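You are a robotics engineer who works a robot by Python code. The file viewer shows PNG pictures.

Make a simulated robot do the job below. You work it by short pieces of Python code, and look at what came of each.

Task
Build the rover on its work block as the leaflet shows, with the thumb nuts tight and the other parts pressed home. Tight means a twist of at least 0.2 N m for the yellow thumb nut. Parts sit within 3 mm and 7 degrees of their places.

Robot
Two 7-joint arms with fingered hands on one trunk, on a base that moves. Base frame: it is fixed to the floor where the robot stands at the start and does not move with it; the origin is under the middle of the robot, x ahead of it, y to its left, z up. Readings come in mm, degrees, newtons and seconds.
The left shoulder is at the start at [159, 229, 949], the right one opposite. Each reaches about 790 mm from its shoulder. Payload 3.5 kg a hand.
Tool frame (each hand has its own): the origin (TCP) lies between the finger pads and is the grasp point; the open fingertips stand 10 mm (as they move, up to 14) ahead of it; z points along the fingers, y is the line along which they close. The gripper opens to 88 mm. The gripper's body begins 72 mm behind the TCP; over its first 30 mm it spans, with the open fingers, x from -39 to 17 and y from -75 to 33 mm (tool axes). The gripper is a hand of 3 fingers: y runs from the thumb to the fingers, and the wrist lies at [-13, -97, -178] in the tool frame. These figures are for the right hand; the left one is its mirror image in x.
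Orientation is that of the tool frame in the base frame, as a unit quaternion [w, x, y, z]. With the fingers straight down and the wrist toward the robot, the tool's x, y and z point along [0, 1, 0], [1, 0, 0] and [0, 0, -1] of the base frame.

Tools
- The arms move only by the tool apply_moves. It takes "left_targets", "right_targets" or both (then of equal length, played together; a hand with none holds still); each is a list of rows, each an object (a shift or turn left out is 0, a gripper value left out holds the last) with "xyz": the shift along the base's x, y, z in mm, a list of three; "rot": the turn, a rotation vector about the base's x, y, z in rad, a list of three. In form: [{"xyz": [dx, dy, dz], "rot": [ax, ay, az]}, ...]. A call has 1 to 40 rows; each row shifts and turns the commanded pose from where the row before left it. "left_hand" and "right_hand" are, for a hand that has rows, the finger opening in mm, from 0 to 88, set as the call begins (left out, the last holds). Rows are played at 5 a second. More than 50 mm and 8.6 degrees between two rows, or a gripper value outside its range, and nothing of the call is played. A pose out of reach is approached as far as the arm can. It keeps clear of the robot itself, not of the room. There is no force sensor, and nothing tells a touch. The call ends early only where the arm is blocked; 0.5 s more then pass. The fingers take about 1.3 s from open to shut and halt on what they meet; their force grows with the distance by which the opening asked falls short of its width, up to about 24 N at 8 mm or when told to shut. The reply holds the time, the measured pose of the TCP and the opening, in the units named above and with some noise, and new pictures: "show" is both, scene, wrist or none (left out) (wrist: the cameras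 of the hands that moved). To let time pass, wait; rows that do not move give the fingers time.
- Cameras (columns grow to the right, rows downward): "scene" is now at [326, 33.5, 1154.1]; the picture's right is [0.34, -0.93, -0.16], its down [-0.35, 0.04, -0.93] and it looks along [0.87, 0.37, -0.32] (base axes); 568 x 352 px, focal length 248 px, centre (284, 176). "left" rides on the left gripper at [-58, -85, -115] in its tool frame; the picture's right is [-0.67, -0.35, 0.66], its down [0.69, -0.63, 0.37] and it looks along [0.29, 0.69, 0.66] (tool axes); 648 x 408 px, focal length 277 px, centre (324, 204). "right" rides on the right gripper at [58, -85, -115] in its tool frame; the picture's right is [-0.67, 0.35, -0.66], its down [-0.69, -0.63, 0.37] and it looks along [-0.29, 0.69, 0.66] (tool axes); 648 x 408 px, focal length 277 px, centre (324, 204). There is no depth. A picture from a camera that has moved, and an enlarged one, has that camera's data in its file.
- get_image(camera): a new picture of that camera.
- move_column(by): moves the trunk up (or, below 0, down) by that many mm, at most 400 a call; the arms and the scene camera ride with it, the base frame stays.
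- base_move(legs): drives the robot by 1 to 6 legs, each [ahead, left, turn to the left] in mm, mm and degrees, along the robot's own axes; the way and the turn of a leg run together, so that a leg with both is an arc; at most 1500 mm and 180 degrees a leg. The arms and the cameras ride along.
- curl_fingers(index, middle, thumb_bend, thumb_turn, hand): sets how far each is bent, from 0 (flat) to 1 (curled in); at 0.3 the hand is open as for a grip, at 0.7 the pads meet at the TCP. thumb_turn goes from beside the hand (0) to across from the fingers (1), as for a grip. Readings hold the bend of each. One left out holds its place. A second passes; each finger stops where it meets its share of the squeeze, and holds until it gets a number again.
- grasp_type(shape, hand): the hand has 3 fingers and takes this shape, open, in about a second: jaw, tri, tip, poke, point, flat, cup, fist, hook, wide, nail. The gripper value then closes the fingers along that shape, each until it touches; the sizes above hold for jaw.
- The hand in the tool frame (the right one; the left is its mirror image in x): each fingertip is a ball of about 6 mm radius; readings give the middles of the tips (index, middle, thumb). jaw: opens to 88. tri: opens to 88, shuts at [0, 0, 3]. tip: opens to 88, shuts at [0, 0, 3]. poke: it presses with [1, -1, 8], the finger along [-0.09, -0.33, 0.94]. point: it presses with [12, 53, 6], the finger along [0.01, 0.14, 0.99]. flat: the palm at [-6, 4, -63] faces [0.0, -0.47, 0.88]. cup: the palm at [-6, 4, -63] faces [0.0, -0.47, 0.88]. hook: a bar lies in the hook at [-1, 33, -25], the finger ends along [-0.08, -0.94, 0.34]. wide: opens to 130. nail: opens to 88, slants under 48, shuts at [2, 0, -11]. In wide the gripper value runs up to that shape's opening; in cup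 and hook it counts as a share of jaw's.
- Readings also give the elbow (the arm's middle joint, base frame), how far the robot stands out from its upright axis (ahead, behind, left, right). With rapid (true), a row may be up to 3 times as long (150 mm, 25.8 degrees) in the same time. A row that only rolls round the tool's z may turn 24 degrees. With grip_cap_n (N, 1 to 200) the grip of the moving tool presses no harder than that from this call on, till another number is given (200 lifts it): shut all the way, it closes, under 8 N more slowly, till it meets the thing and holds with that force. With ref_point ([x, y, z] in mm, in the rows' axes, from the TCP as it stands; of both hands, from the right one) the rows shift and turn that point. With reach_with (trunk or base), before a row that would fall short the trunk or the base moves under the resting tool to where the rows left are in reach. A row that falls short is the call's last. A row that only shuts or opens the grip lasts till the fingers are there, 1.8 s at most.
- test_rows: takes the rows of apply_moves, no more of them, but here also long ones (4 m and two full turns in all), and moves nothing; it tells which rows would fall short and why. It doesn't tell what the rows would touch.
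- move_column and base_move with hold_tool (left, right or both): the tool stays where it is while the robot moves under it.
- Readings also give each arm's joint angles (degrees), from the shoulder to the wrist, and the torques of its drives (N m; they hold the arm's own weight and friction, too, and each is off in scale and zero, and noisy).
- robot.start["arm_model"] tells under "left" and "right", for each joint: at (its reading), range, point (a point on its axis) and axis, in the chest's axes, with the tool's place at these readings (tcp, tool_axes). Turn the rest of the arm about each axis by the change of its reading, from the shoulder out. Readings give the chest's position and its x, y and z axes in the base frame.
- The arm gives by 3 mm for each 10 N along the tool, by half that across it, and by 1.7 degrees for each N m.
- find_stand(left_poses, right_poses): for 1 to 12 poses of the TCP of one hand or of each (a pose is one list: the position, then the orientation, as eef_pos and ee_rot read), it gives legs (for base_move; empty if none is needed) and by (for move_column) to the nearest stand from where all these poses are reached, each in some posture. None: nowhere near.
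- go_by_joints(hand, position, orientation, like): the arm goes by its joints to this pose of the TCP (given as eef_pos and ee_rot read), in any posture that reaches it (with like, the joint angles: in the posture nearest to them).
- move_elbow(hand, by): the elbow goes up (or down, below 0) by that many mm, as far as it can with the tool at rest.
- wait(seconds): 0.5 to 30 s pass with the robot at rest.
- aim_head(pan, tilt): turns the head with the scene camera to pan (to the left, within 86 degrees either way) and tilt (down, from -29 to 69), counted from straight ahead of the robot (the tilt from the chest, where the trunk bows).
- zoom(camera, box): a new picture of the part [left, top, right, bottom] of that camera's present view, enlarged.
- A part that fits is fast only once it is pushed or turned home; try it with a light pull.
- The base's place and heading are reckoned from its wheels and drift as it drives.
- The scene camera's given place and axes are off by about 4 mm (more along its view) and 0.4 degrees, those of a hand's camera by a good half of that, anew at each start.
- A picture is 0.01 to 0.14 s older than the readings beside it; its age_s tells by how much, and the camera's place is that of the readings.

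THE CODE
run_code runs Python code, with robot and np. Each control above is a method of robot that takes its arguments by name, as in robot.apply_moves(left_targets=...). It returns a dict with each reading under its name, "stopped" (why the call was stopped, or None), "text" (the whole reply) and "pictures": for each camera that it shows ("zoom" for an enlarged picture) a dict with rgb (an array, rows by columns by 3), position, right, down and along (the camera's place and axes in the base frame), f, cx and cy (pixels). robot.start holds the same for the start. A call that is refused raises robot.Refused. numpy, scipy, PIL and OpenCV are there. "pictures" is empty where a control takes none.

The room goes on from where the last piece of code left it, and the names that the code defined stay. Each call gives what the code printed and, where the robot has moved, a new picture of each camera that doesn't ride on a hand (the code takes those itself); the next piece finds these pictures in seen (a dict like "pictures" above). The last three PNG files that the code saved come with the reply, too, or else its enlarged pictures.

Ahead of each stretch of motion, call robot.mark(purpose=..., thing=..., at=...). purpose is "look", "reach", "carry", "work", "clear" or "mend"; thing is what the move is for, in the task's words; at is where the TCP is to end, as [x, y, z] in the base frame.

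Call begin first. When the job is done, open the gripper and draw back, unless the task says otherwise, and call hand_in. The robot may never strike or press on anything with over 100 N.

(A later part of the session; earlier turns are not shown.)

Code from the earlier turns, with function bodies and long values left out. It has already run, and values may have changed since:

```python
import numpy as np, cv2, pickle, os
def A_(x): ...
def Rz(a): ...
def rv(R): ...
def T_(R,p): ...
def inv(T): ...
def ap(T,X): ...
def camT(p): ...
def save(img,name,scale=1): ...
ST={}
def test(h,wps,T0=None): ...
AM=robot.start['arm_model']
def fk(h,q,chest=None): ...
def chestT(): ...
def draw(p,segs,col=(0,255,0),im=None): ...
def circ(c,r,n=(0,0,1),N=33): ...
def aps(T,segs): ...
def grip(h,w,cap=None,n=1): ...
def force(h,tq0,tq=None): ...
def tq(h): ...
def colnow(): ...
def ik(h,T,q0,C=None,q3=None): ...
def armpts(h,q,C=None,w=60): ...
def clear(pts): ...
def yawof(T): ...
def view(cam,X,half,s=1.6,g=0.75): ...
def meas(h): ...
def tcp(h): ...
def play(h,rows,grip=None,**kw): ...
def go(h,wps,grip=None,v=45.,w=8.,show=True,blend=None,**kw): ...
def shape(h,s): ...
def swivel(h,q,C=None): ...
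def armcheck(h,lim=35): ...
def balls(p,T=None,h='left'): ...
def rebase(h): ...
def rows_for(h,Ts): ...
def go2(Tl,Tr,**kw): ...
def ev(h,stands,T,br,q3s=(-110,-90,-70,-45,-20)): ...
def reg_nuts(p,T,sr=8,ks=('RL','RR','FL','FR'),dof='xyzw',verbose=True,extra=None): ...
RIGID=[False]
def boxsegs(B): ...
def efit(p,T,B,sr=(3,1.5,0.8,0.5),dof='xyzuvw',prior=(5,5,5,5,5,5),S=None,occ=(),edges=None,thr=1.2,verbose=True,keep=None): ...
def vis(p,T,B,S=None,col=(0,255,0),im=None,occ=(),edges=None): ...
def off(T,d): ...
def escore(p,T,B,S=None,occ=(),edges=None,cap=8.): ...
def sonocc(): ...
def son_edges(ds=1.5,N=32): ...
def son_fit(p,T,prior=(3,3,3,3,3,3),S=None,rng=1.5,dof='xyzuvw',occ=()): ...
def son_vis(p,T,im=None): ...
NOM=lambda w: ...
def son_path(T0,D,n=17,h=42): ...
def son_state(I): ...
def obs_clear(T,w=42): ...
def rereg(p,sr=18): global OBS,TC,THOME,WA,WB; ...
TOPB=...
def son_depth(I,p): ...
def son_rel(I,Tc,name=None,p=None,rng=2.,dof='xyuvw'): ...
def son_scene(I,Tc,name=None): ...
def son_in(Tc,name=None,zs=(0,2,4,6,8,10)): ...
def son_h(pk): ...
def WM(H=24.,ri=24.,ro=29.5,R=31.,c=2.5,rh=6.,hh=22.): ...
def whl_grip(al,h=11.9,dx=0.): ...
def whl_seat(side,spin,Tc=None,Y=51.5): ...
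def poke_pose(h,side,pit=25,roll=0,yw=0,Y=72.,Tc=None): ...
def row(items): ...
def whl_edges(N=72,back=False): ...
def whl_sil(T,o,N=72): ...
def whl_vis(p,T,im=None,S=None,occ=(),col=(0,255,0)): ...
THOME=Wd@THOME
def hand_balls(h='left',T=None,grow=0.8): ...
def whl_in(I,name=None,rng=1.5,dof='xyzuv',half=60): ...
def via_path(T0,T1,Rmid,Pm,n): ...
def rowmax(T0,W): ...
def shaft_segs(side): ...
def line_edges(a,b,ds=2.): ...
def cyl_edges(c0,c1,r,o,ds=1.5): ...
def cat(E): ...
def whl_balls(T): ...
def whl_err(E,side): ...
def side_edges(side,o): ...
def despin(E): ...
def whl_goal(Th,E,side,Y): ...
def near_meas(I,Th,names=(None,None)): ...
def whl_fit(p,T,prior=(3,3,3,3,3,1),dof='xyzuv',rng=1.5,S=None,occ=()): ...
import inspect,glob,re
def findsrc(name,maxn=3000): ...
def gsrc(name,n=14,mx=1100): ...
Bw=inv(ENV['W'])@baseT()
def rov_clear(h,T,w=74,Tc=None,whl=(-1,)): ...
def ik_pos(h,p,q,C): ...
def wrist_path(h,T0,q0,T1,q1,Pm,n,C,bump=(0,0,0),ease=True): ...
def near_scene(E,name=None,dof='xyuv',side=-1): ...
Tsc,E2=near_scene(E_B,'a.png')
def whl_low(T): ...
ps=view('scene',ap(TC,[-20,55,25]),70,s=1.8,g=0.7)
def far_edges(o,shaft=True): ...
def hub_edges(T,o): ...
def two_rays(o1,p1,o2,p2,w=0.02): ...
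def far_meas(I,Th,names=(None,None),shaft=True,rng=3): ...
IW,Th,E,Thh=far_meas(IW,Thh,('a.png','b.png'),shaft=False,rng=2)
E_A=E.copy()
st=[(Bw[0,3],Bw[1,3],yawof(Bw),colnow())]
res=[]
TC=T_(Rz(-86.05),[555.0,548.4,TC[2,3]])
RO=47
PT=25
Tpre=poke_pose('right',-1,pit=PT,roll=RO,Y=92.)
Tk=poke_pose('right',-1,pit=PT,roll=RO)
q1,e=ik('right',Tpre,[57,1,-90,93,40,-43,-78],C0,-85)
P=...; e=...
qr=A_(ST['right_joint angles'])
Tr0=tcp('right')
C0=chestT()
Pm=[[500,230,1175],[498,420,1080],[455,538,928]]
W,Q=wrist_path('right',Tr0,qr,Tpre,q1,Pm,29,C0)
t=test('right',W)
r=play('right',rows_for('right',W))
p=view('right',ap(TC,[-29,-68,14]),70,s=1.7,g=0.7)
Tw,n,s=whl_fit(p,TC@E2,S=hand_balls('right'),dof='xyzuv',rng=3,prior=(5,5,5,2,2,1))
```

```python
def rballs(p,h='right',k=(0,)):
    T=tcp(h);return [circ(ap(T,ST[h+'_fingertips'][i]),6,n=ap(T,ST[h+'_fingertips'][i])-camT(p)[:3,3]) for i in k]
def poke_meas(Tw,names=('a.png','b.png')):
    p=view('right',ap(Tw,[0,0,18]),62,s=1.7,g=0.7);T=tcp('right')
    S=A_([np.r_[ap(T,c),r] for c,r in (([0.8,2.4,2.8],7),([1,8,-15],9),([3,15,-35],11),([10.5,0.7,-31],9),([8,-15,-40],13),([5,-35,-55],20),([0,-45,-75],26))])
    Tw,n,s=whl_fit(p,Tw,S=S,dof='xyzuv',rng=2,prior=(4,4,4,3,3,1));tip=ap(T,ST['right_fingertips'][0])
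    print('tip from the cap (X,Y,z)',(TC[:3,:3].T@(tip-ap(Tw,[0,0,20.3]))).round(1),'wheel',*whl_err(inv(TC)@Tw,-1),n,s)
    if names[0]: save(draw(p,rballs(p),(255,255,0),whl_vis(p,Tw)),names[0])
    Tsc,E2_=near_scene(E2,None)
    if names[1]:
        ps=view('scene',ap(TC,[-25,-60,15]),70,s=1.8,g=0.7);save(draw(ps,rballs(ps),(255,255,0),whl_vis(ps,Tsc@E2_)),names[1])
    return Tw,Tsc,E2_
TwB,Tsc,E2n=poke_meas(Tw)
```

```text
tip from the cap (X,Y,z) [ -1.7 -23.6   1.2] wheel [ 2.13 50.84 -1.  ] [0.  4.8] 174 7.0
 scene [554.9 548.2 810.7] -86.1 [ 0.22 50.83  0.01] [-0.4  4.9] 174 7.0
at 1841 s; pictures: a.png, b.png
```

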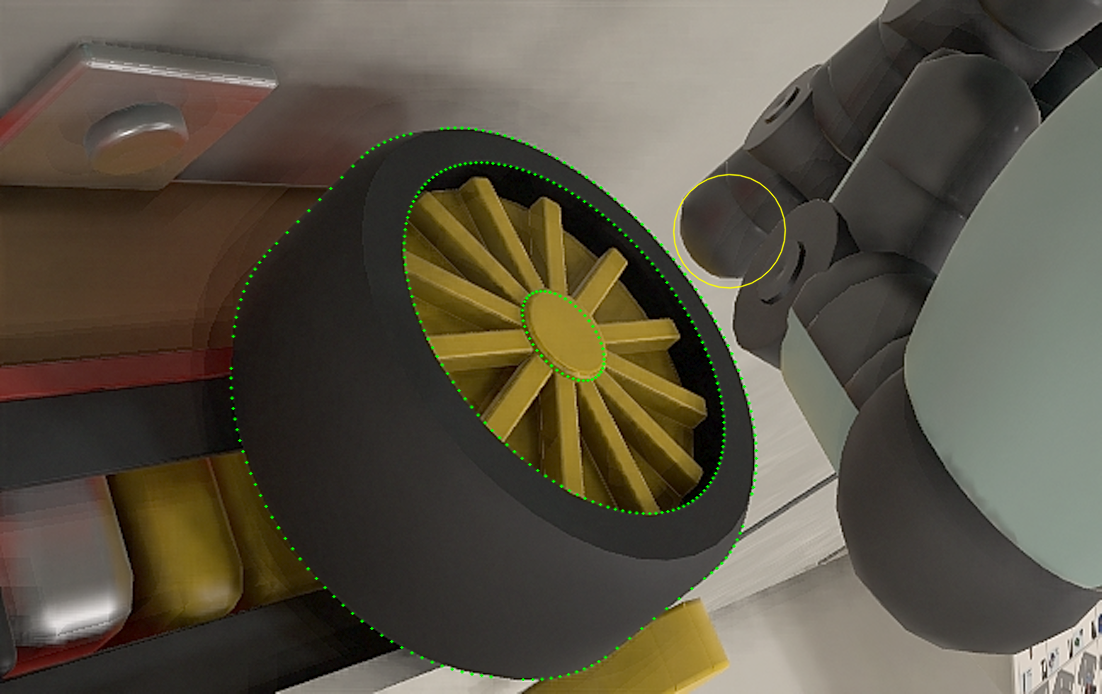

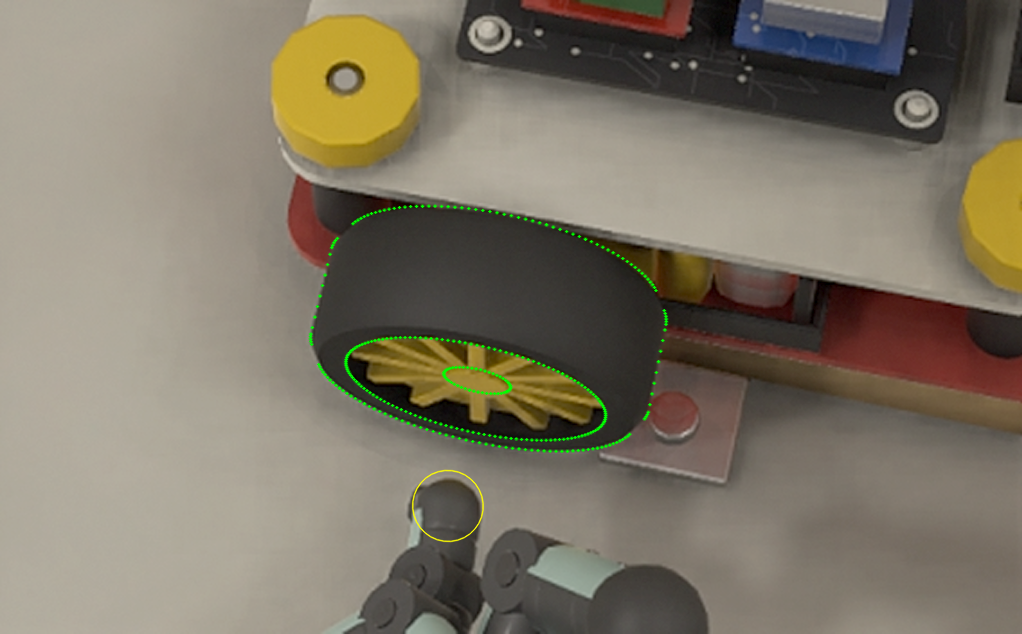

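```python
Rr=TC[:3,:3]
go('right',[off(tcp('right'),Rr@A_([1.7,10,2.3])),off(tcp('right'),Rr@A_([1.7,16.3,2.3]))],v=9)
grip('left',0,18)
TwB,Tsc,E2n=poke_meas(TwB,('a.png',None))
IW,Th,E,Thh=far_meas(IW,Thh,('b.png',None),shaft=False,rng=2)
ps=view('scene',ap(TC,[-20,-5,20]),135,s=1.6,g=0.7);save(ps,'c.png')
```

```text
right at [471.8 570.  823.9] e [-0.4 -2.9  2.1] [ 0.1 -0.   0.3] w 0.0 q [  77.   -0. -106.   96.   17.  -32.  -36.] elb [ 315.  192. 1073.] t 1842.9
width 54.2 tips [[-4.9, 30.8, 2.8], [9.1, 31.0, 4.3], [0.2, -35.4, 2.9]] pos [620.7, 578.1, 822.4] None
tip from the cap (X,Y,z) [ 1.3 -7.2  3.8] wheel [ 0.86 50.85 -1.24] [-0.1  5. ] 123 6.7
 scene [554.9 548.3 810.6] -86.1 [ 0.24 50.85  0.01] [-0.3  4.9] 168 6.4
t 1843.6 n 120 6.1 tips [[33.5, -4.8, 9.4], [33.7, 7.6, 16.0], [-32.7, -0.6, 11.9]] axis in tool [ 0.56  0.   -0.83] w 54.2
 hand [558.3 549.8 808.4] -86.0 [ 1.9  50.79 -2.41] [-0.4  1.7]
 scene [554.8 548.3 810.8] -86.1 [ 0.13 53.06 -2.5 ] [-0.4  1.7] 8.0
 both [ 0.42 51.88 -0.72] [-0.4  1.7]
at 1844 s; pictures: scene, a.png, b.png, c.png
```

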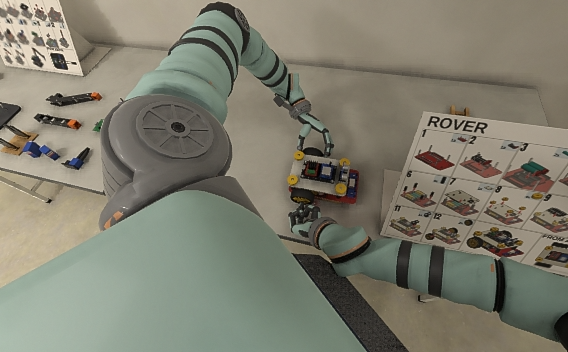

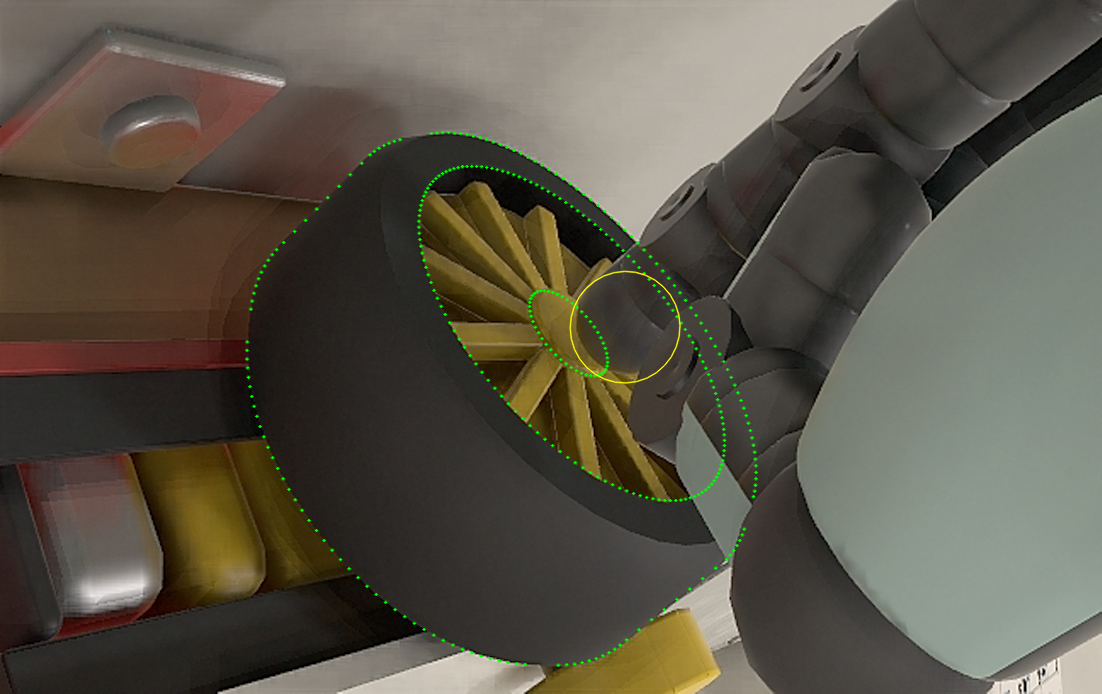

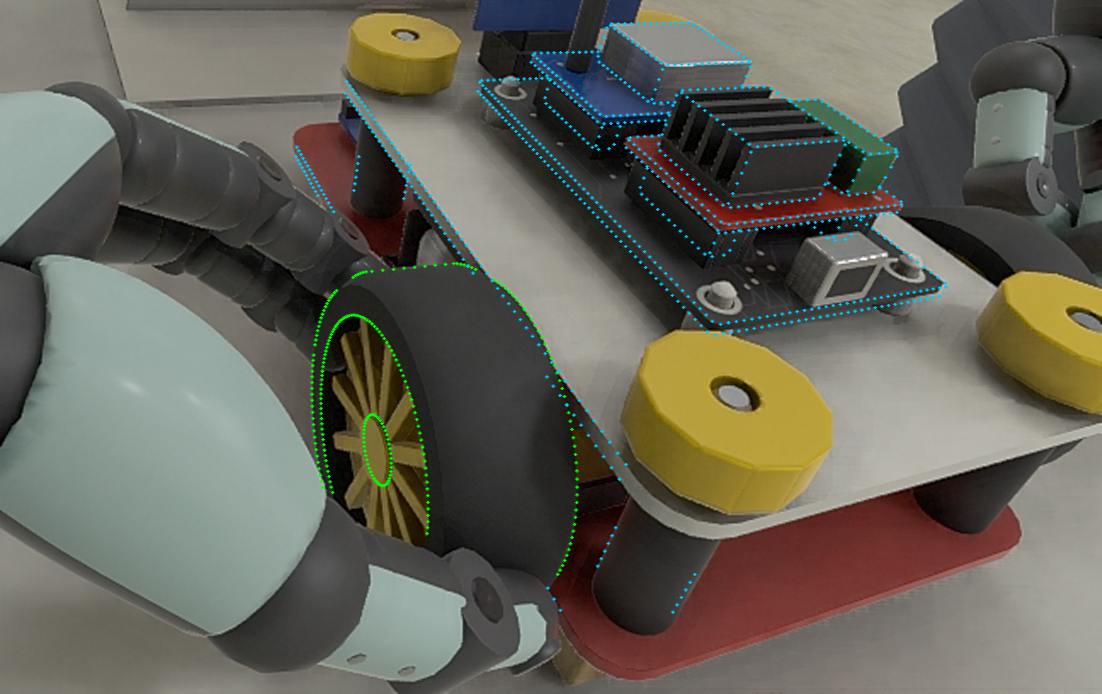

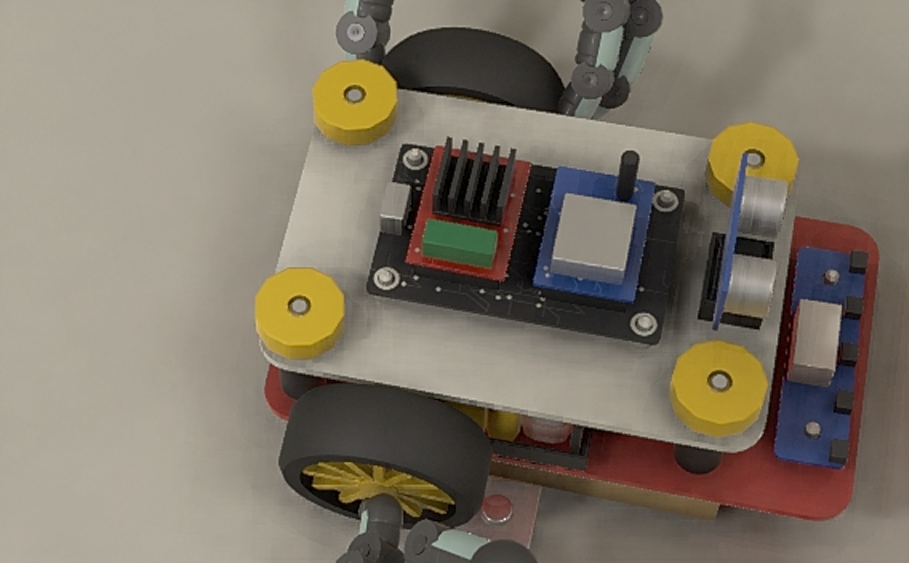

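```python
tqL=tq('left');tqR=tq('right')
robot.mark(purpose='work',thing='press both wheels home on the motor shafts',at=[float(a) for a in off(tcp('right'),Rr@A_([0,9,0]))[:3,3]])
def both(dl,dr,n=3,ease=True):
    Tl,Tr=tcp('left'),tcp('right');S=np.arange(1,n+1)/n
    r=go2([off(Tl,Rr@A_(dl)*s) for s in S],[off(Tr,Rr@A_(dr)*s) for s in S])
    print('t',r['t'],'FL',(Rr.T@force('left',tqL)).round(1),'FR',(Rr.T@force('right',tqR)).round(1),'w',r['left_gripper_width'],'tip',r['right_fingertips'][0]);return r
both([0,-4,0],[0,5.5,0],4)
def press_look():
    global TwB,Tsc,E2n,IW,Th,E,Thh
    TwB,Tsc,E2n=poke_meas(TwB,('a.png',None))
    IW,Th,E,Thh=far_meas(IW,Thh,('b.png',None),shaft=False,rng=2)
    ps=view('scene',ap(TC,[-20,-5,20]),135,s=1.6,g=0.7);save(ps,'c.png')
press_look()
```

```text
t 1844.8 FL [ 0.6 -6.8 -0.1] FR [ 0.9  3.9 -0.7] w 54.0 tip [1.9, -0.1, 3.5]
tip from the cap (X,Y,z) [-0.5  0.3  1.2] wheel [ 2.48 52.8  -0.2 ] [-0.5  0.5] 108 7.0
 scene [554.  548.1 810.9] -86.1 [ 0.19 51.43 -0.02] [-0.6  0.8] 164 6.1
t 1844.8 n 123 6.5 tips [[33.5, -5.2, 8.5], [33.6, 7.0, 15.6], [-32.6, -0.7, 10.9]] axis in tool [ 0.59  0.01 -0.81] w 54.0
 hand [555.7 549.6 808.3] -86.1 [ 1.76 50.1  -2.15] [-0.2 -0.3]
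 scene [554.1 548.1 810.8] -86.1 [ 0.01 51.65 -1.  ] [-0.2 -0.3] 8.0
 both [ 0.2  51.22 -0.33] [-0.2 -0.3]
at 1845 s; pictures: scene, a.png, b.png, c.png
```

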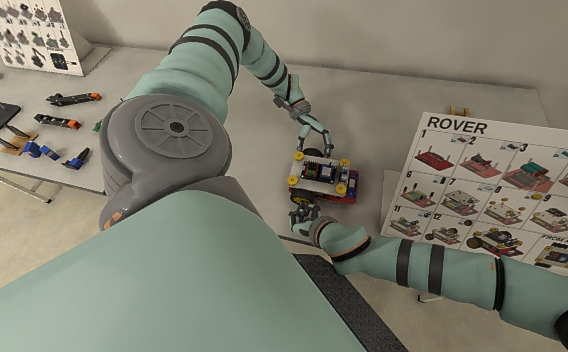

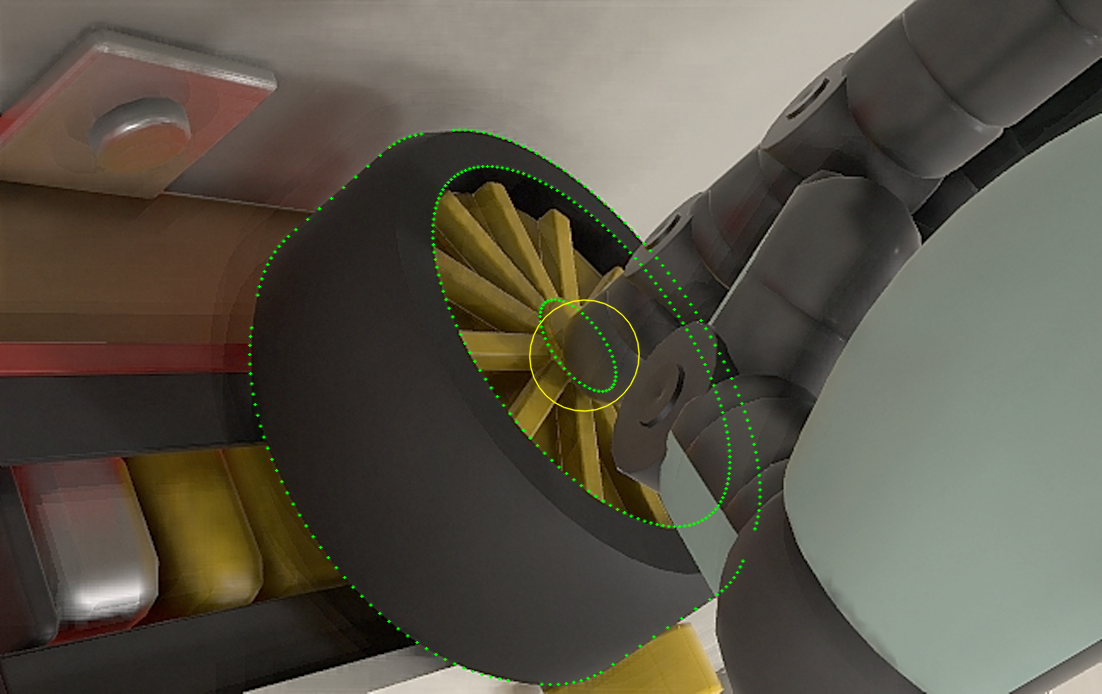

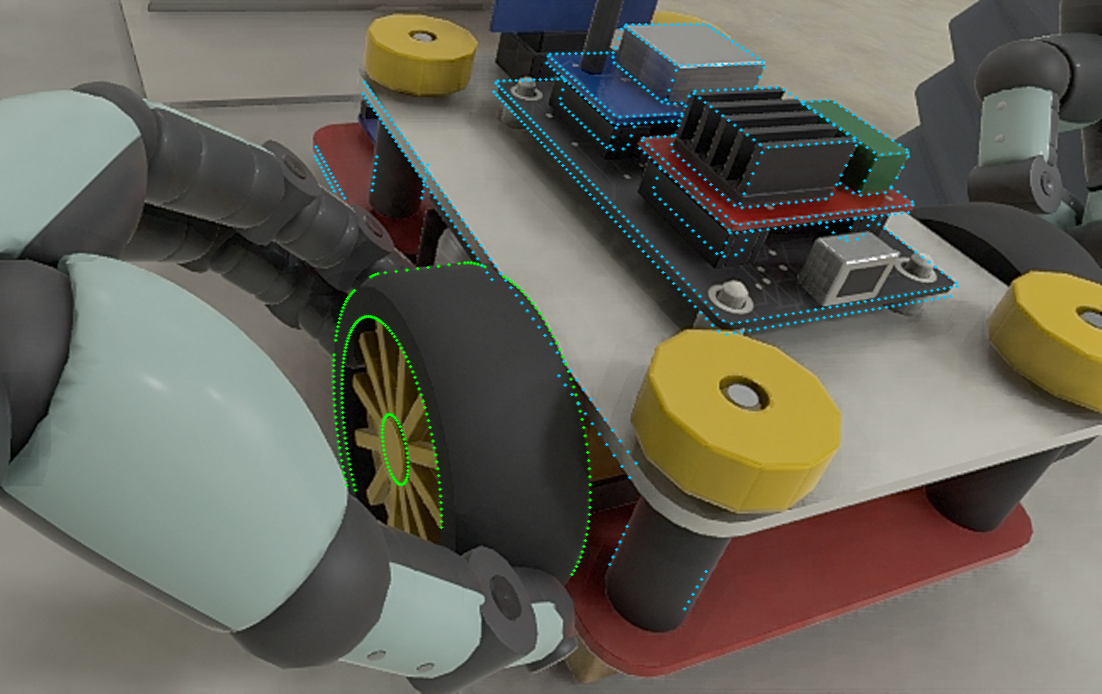

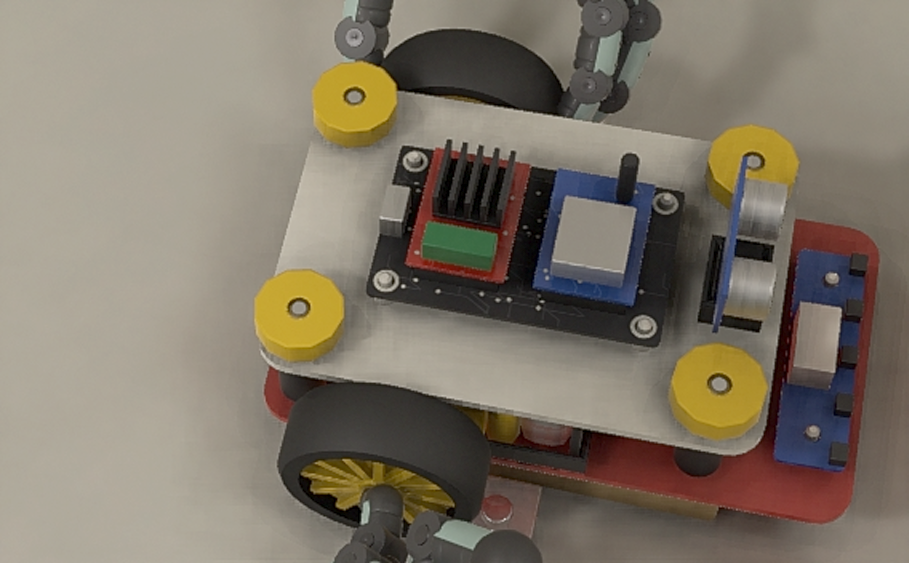

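```python
both([0,-4,0],[0,4.5,0],3)
press_look()
```

```text
t 1845.7 FL [  0.3 -14.4   0.3] FR [-1.9 16.1 -3.2] w 54.0 tip [1.9, -0.1, 3.5]
tip from the cap (X,Y,z) [0.8 3.8 1.3] wheel [ 1.53 51.77 -0.5 ] [0.4 0.1] 95 7.1
 scene [554.5 548.2 810.7] -86.7 [ 0.14 51.59 -0.03] [-0.3  0.4] 152 5.9
t 1845.7 n 57 3.1 tips [[37.2, -2.9, 7.3], [37.4, 9.6, 16.2], [-28.2, 1.8, 7.5]] axis in tool [ 0.6   0.06 -0.8 ] w 54.0
 hand [558.8 550.1 810.7] -86.3 [-2.3  47.91 -0.7 ] [ 2.  -6.5]
 scene [554.6 548.2 810.6] -86.7 [-0.   50.02  0.26] [ 2.  -6.5] 7.5
 both [-1.26 48.99  0.05] [ 2.  -6.5]
at 1846 s; pictures: scene, a.png, b.png, c.png
```

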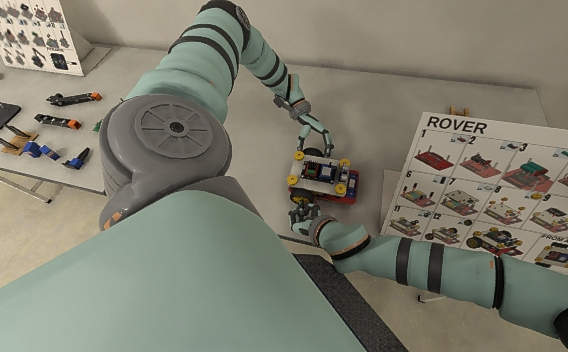

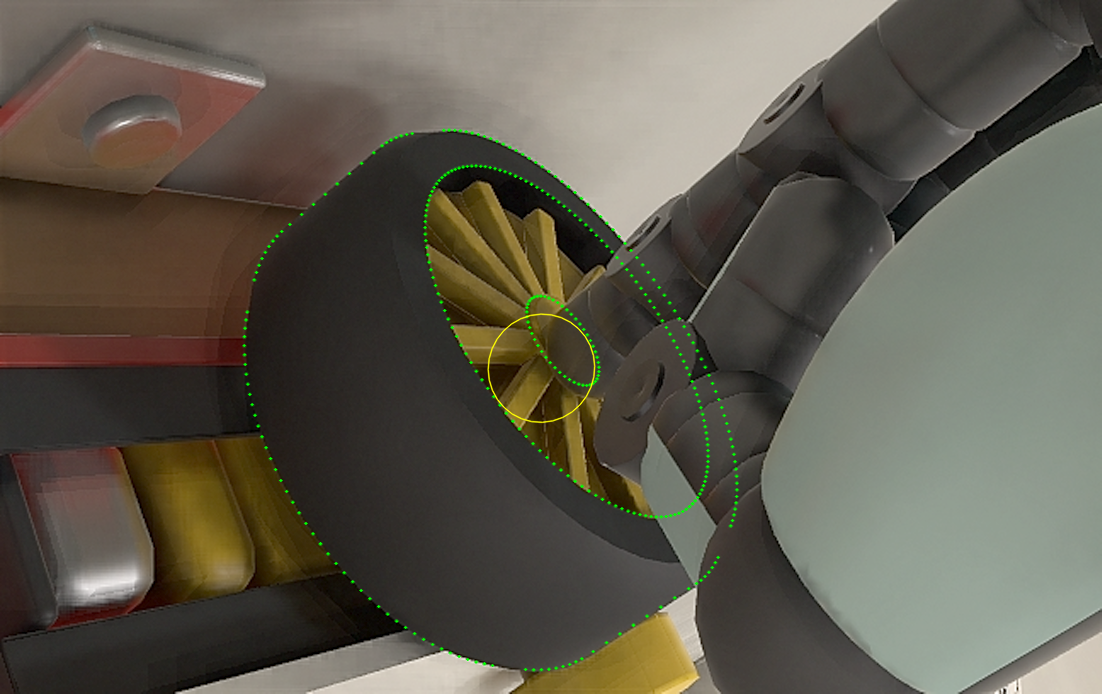

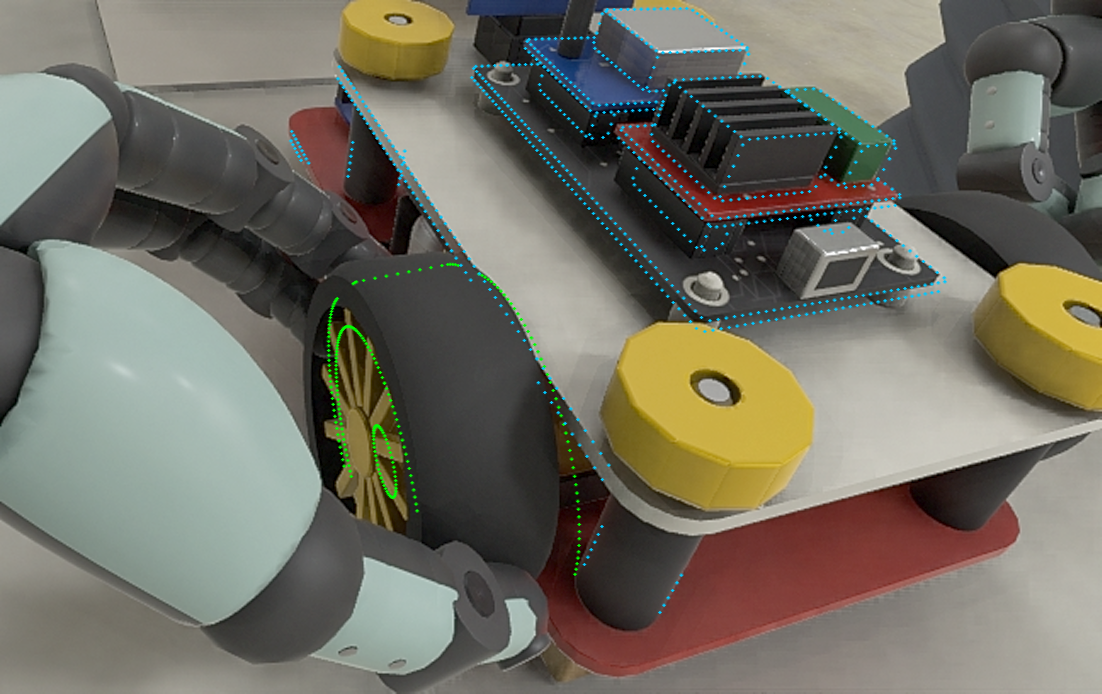

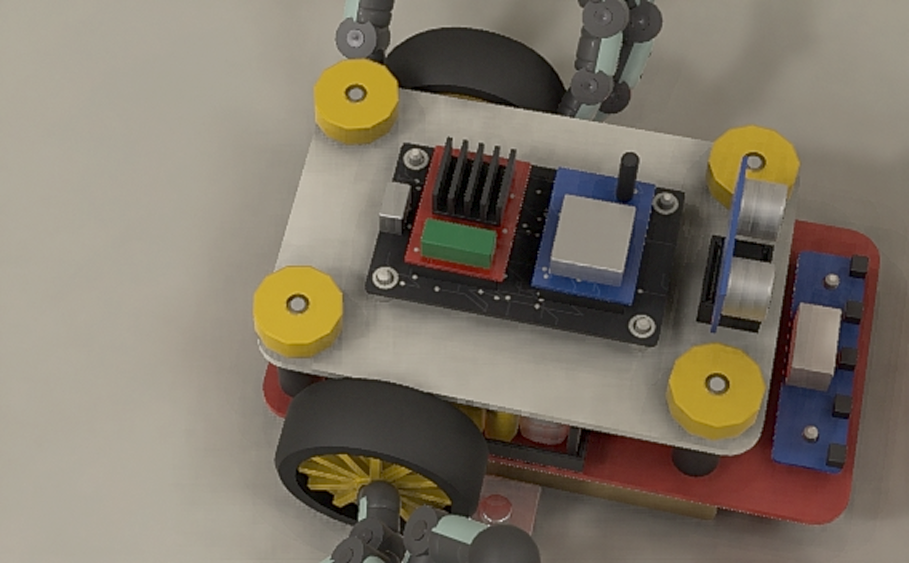

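```python
def far_refit(Thh,name='a.png'):
    p=view('left',ap(Thh,[-25,40,25]),95,s=1.7,g=0.7);o=ap(inv(Thh),camT(p)[:3,3]);E_=far_edges(o,False);S=np.vstack([hand_balls(grow=1),whl_balls(Thh@T_(E_A[:3,:3],[-29.2,51.5,11]))])
    R_=[efit(p,off(Thh,[dx,dy,dz]),TOPB,sr=(1.6,1.,0.6),S=S,dof='xyzuvw',prior=(3,3,3,1,1,1),edges=E_,verbose=False)[0] for dx in (-3,0,3) for dy in (-2,0,2) for dz in (-2,0,2)];Th_=max(R_,key=lambda T:escore(p,T,TOPB,S,edges=E_))
    Tw,n,s=whl_fit(p,Th_@T_(E_A[:3,:3],[-27.6,50.3,9.2]),rng=2.5,prior=(2,2,2,2,2,1));E_1=inv(Th_)@Tw;I=inv(tcp('left'))@Tw
    print('rover',Th_[:3,3].round(1),np.degrees(rv(Th_[:3,:3]@Rz(-yawof(Th_)))).round(1),round(yawof(Th_),1),'wheel',*whl_err(E_1,1),n,s,'tips',ap(inv(I),A_(ST['left_fingertips'])).round(1).tolist())
    if name: save(vis(p,Th_,TOPB,S,(0,200,255),whl_vis(p,Tw),edges=E_),name)
    return I,Th_,E_1
IW,Thh,E=far_refit(Thh)
print(meas('left')[:3,3]-tcp('left')[:3,3],meas('right')[:3,3]-tcp('right')[:3,3],ST['left_fingertips'])
```

```text
rover [559.1 549.7 810.7] [ 0.1 -0.7 -0. ] -86.5 wheel [ 1.99 49.98 -2.24] [-0.3 -0.4] 115 6.5 tips [[32.4, -2.9, 1.4], [33.0, 9.8, 10.0], [-32.9, 1.9, 4.9]]
[5.04 0.3  2.91] [-6.45 -1.22  2.38] [[-4.9, 30.8, 2.8], [10.4, 31.5, 3.3], [1.3, -34.5, 2.4]]
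at 1846 s; pictures: a.png
```

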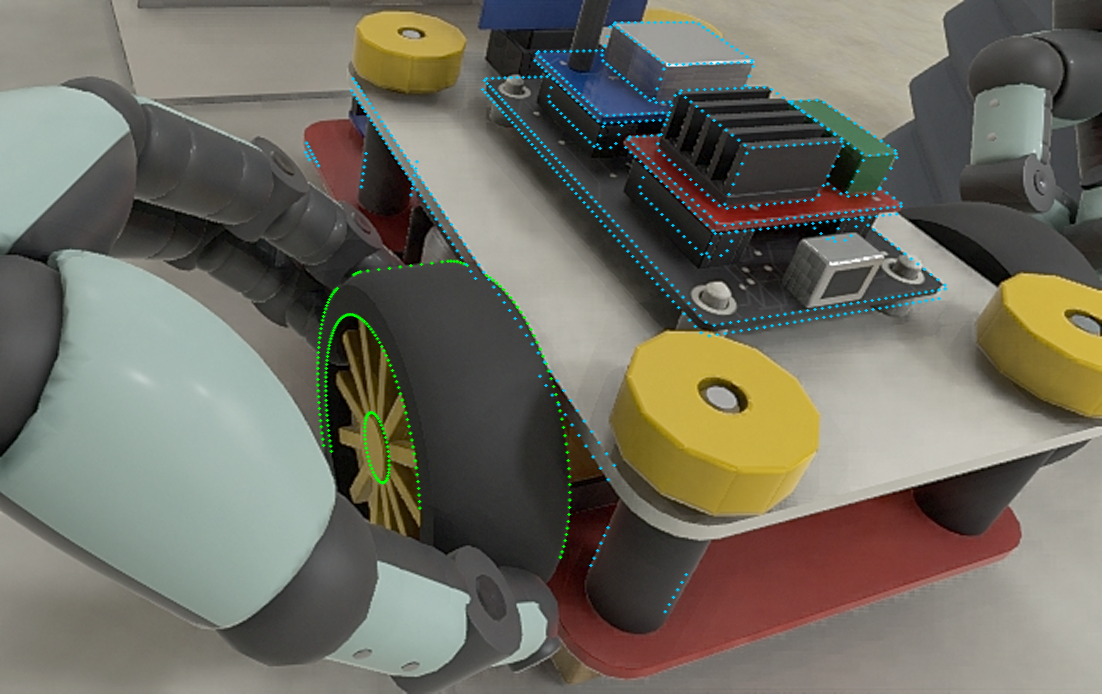

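```python
print(findsrc('view',900));
Tw=tcp('left')@IW
print('tips',ap(inv(Tw)@meas('left'),A_(ST['left_fingertips'])).round(1).tolist())
p=view('left',ap(Thh,[-25,40,25]),95,s=1.7,g=0.7);print(ap(inv(meas('left')),camT(p)[:3,3]).round(1),ap(inv(tcp('left')),camT(p)[:3,3]).round(1))
```

```text
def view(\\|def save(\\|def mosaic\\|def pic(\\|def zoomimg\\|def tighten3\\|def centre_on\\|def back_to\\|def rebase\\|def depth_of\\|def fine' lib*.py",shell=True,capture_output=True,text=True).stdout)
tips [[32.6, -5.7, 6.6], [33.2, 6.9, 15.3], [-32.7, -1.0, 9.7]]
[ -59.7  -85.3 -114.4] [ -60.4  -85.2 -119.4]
at 1846 s; pictures: 4895_zoom.png
```

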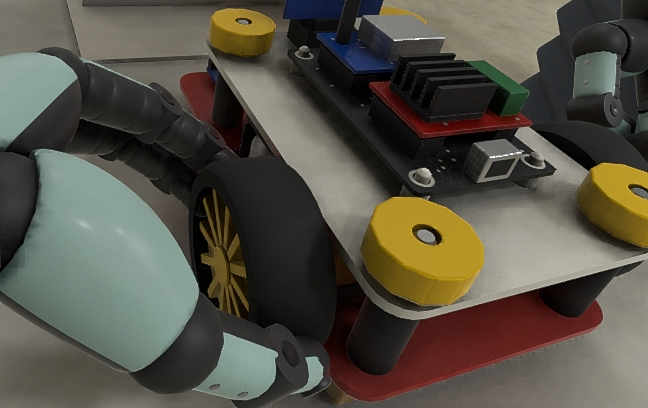

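```python
def both(dl,dr,n=3,**kw):
    Tl,Tr=tcp('left'),tcp('right');S=np.arange(1,n+1)/n
    r=go2([off(Tl,Rr@A_(dl)*s) for s in S],[off(Tr,Rr@A_(dr)*s) for s in S],**kw)
    print('t',r['t'],'FL',(Rr.T@force('left',tqL)).round(1),'FR',(Rr.T@force('right',tqR)).round(1),'w',r['left_gripper_width'],'tip',r['right_fingertips'][0]);return r
both([0,-3.5,0],[0,2.8,0],2,left_hand=0,grip_cap_n=24)
RIGID[0]=False
IW,Thh,E=far_refit(Thh,'b.png');Tw=tcp('left')@IW
print('tips',ap(inv(Tw)@meas('left'),A_(ST['left_fingertips'])).round(1).tolist())
TwB,Tsc,E2n=poke_meas(TwB,('a.png',None))
ps=view('scene',ap(TC,[-20,-5,20]),135,s=1.6,g=0.7);save(ps,'c.png')
print('vs home',ap(inv(THOME),Tsc[:3,3]).round(1),round(yawof(Tsc)-yawof(THOME),1))
```

```text
t 1846.5 FL [ -0.4 -20.2   0.4] FR [-2.1 21.9 -4.5] w 50.2 tip [1.6, 2.7, 4.1]
rover [559.3 549.6 809.3] [ 0.1 -0.9 -0. ] -86.9 wheel [ 2.09 49.94 -2.21] [-0.5 -0.3] 97 6.5 tips [[31.2, -2.9, -1.7], [32.6, 8.5, 6.2], [-34.6, 2.6, 3.5]]
tips [[31.9, -6.8, 6.1], [33.0, 4.5, 14.2], [-34.1, -1.6, 10.6]]
tip from the cap (X,Y,z) [-0.1  5.2 -0.3] wheel [ 0.39 51.05 -0.48] [0.9 0.1] 92 7.0
 scene [554.2 548.6 810.8] -87.2 [ 0.14 51.42 -0.02] [-0.2  0.5] 157 5.9
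vs home [-5.7  0.8  1.1] -0.4
at 1847 s; pictures: scene, b.png, a.png, c.png
```

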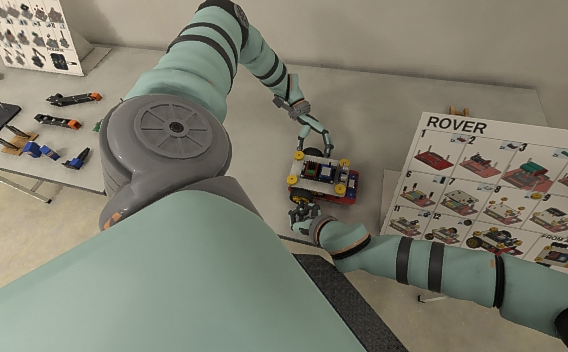

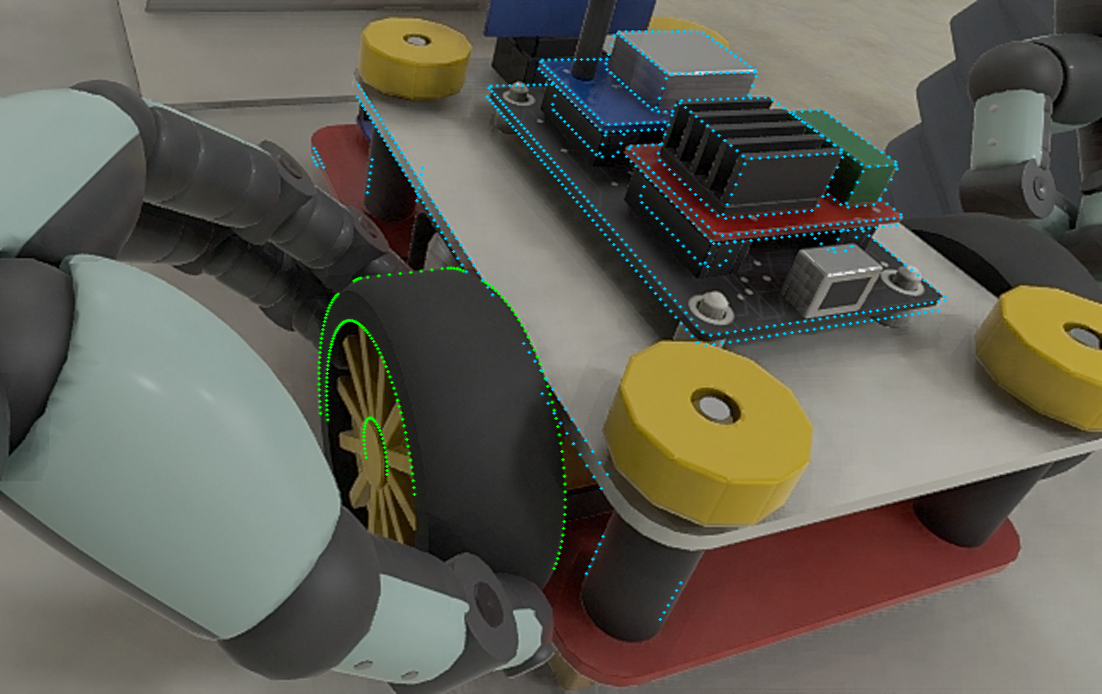

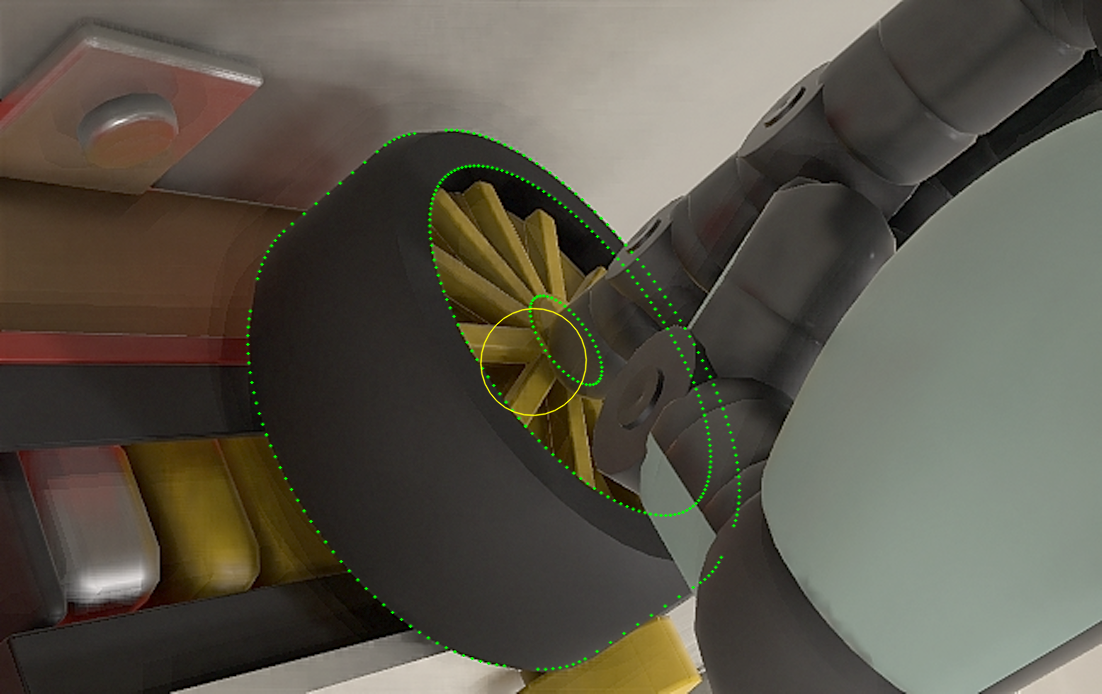

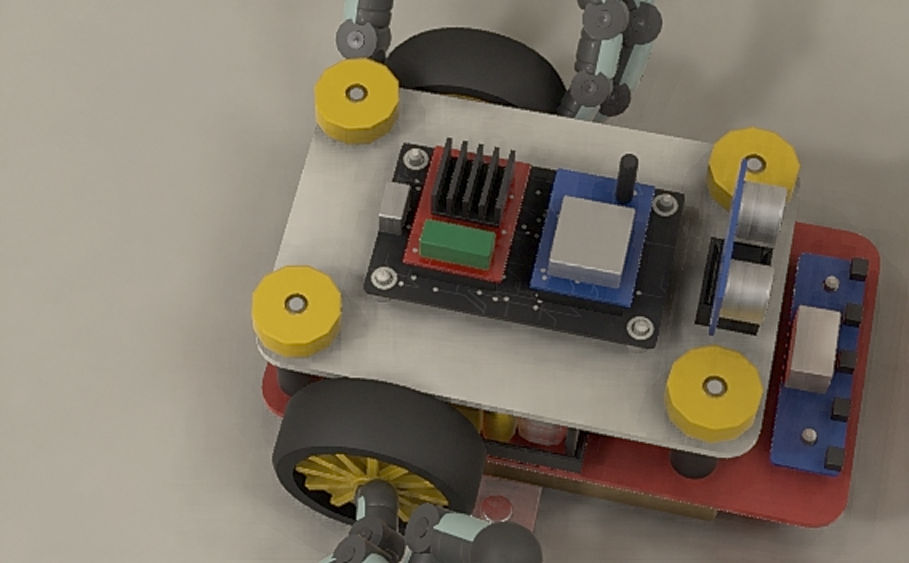

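```python
BLK=[(-64.7,62,-42.4,42.4,-30,-3)]
ps=view('scene',ap(TC,[15,-35,-5]),95,s=1.8,g=0.7)
Hs=T_(THOME[:3,:3],[THOME[0,3],THOME[1,3],Tsc[2,3]])
save(draw(ps,aps(Hs,boxsegs(BLK)),(0,255,255)),'a.png')
p=view('left',ap(TC,[-20,40,-5]),90,s=1.7,g=0.7);Hl=Thh@inv(Tsc)@Hs
save(draw(p,aps(Hl,boxsegs(BLK)),(0,255,255)),'b.png')
p2=view('right',ap(TC,[10,-45,-8]),80,s=1.7,g=0.7);save(draw(p2,aps(Hs,boxsegs(BLK)),(0,255,255)),'c.png')
print(THOME[:3,3],yawof(THOME))
```

```text
[553.72 542.85 809.7 ] -86.82034948660608
at 1847 s; pictures: a.png, b.png, c.png
```

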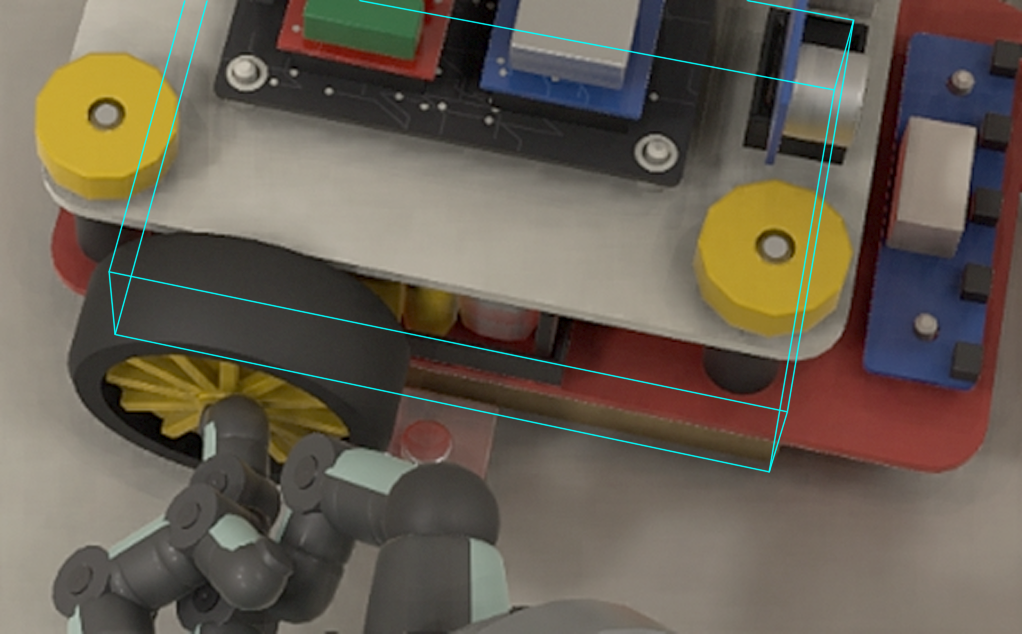

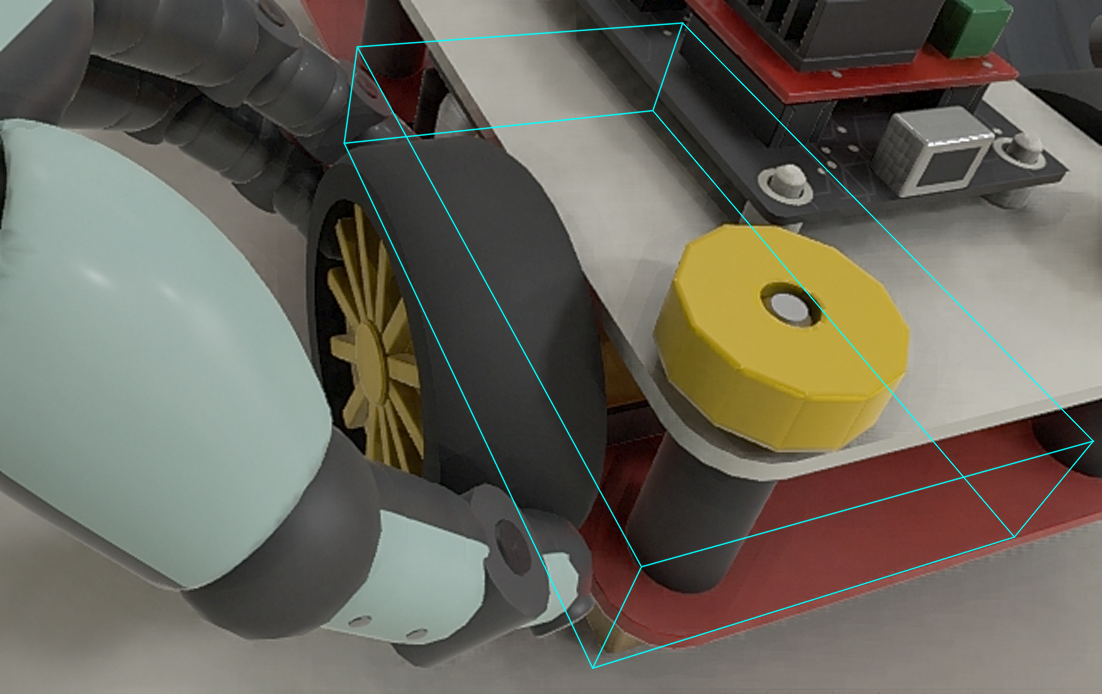

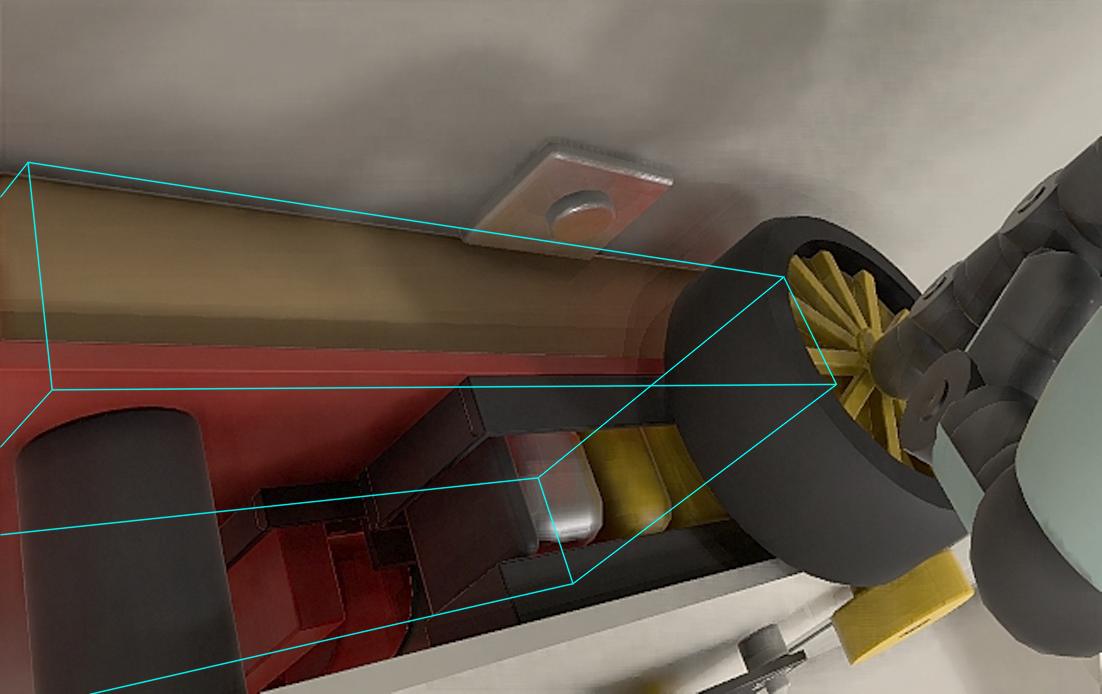

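```python
robot.mark(purpose='work',thing='slide the rover to the middle of its work block',at=[float(a) for a in off(tcp('right'),Rr@A_([5.5,-7.5,0]))[:3,3]])
both([5.5,2.0,0],[5.5,-7.5,0],5)
def rov_now(name='c.png'):
    global TC
    ps=view('scene',ap(TC,[-5,-5,20]),135,s=1.8,g=0.7);T,_=reg_nuts(ps,TC,9,verbose=False);T,nk=efit(ps,T,TOPB,sr=(1.5,0.8,0.5),dof='xyw',prior=(2,2,1,1,1,1),verbose=False)
    TC=T_(Rz(yawof(T)),[T[0,3],T[1,3],TC[2,3]]);print('rover',T[:3,3].round(1),'vs home',ap(inv(THOME),T[:3,3])[:2].round(1),round(yawof(T)-yawof(THOME),1),nk)
    if name: save(ps,name)
rov_now();near_scene(E2,'a.png')
```

```text
t 1848.1 FL [  0.6 -10.7  -1.5] FR [ 1.   9.8 -2.1] w 49.5 tip [1.0, 2.6, 2.7]
rover [552.4 544.5 810.5] vs home [-1.7 -1.2] -0.6 747
 scene [552.3 544.4 810.7] -87.5 [ 0.22 51.59 -0.03] [-0.3  0.2] 159 5.9
at 1848 s; pictures: scene, c.png, a.png
```

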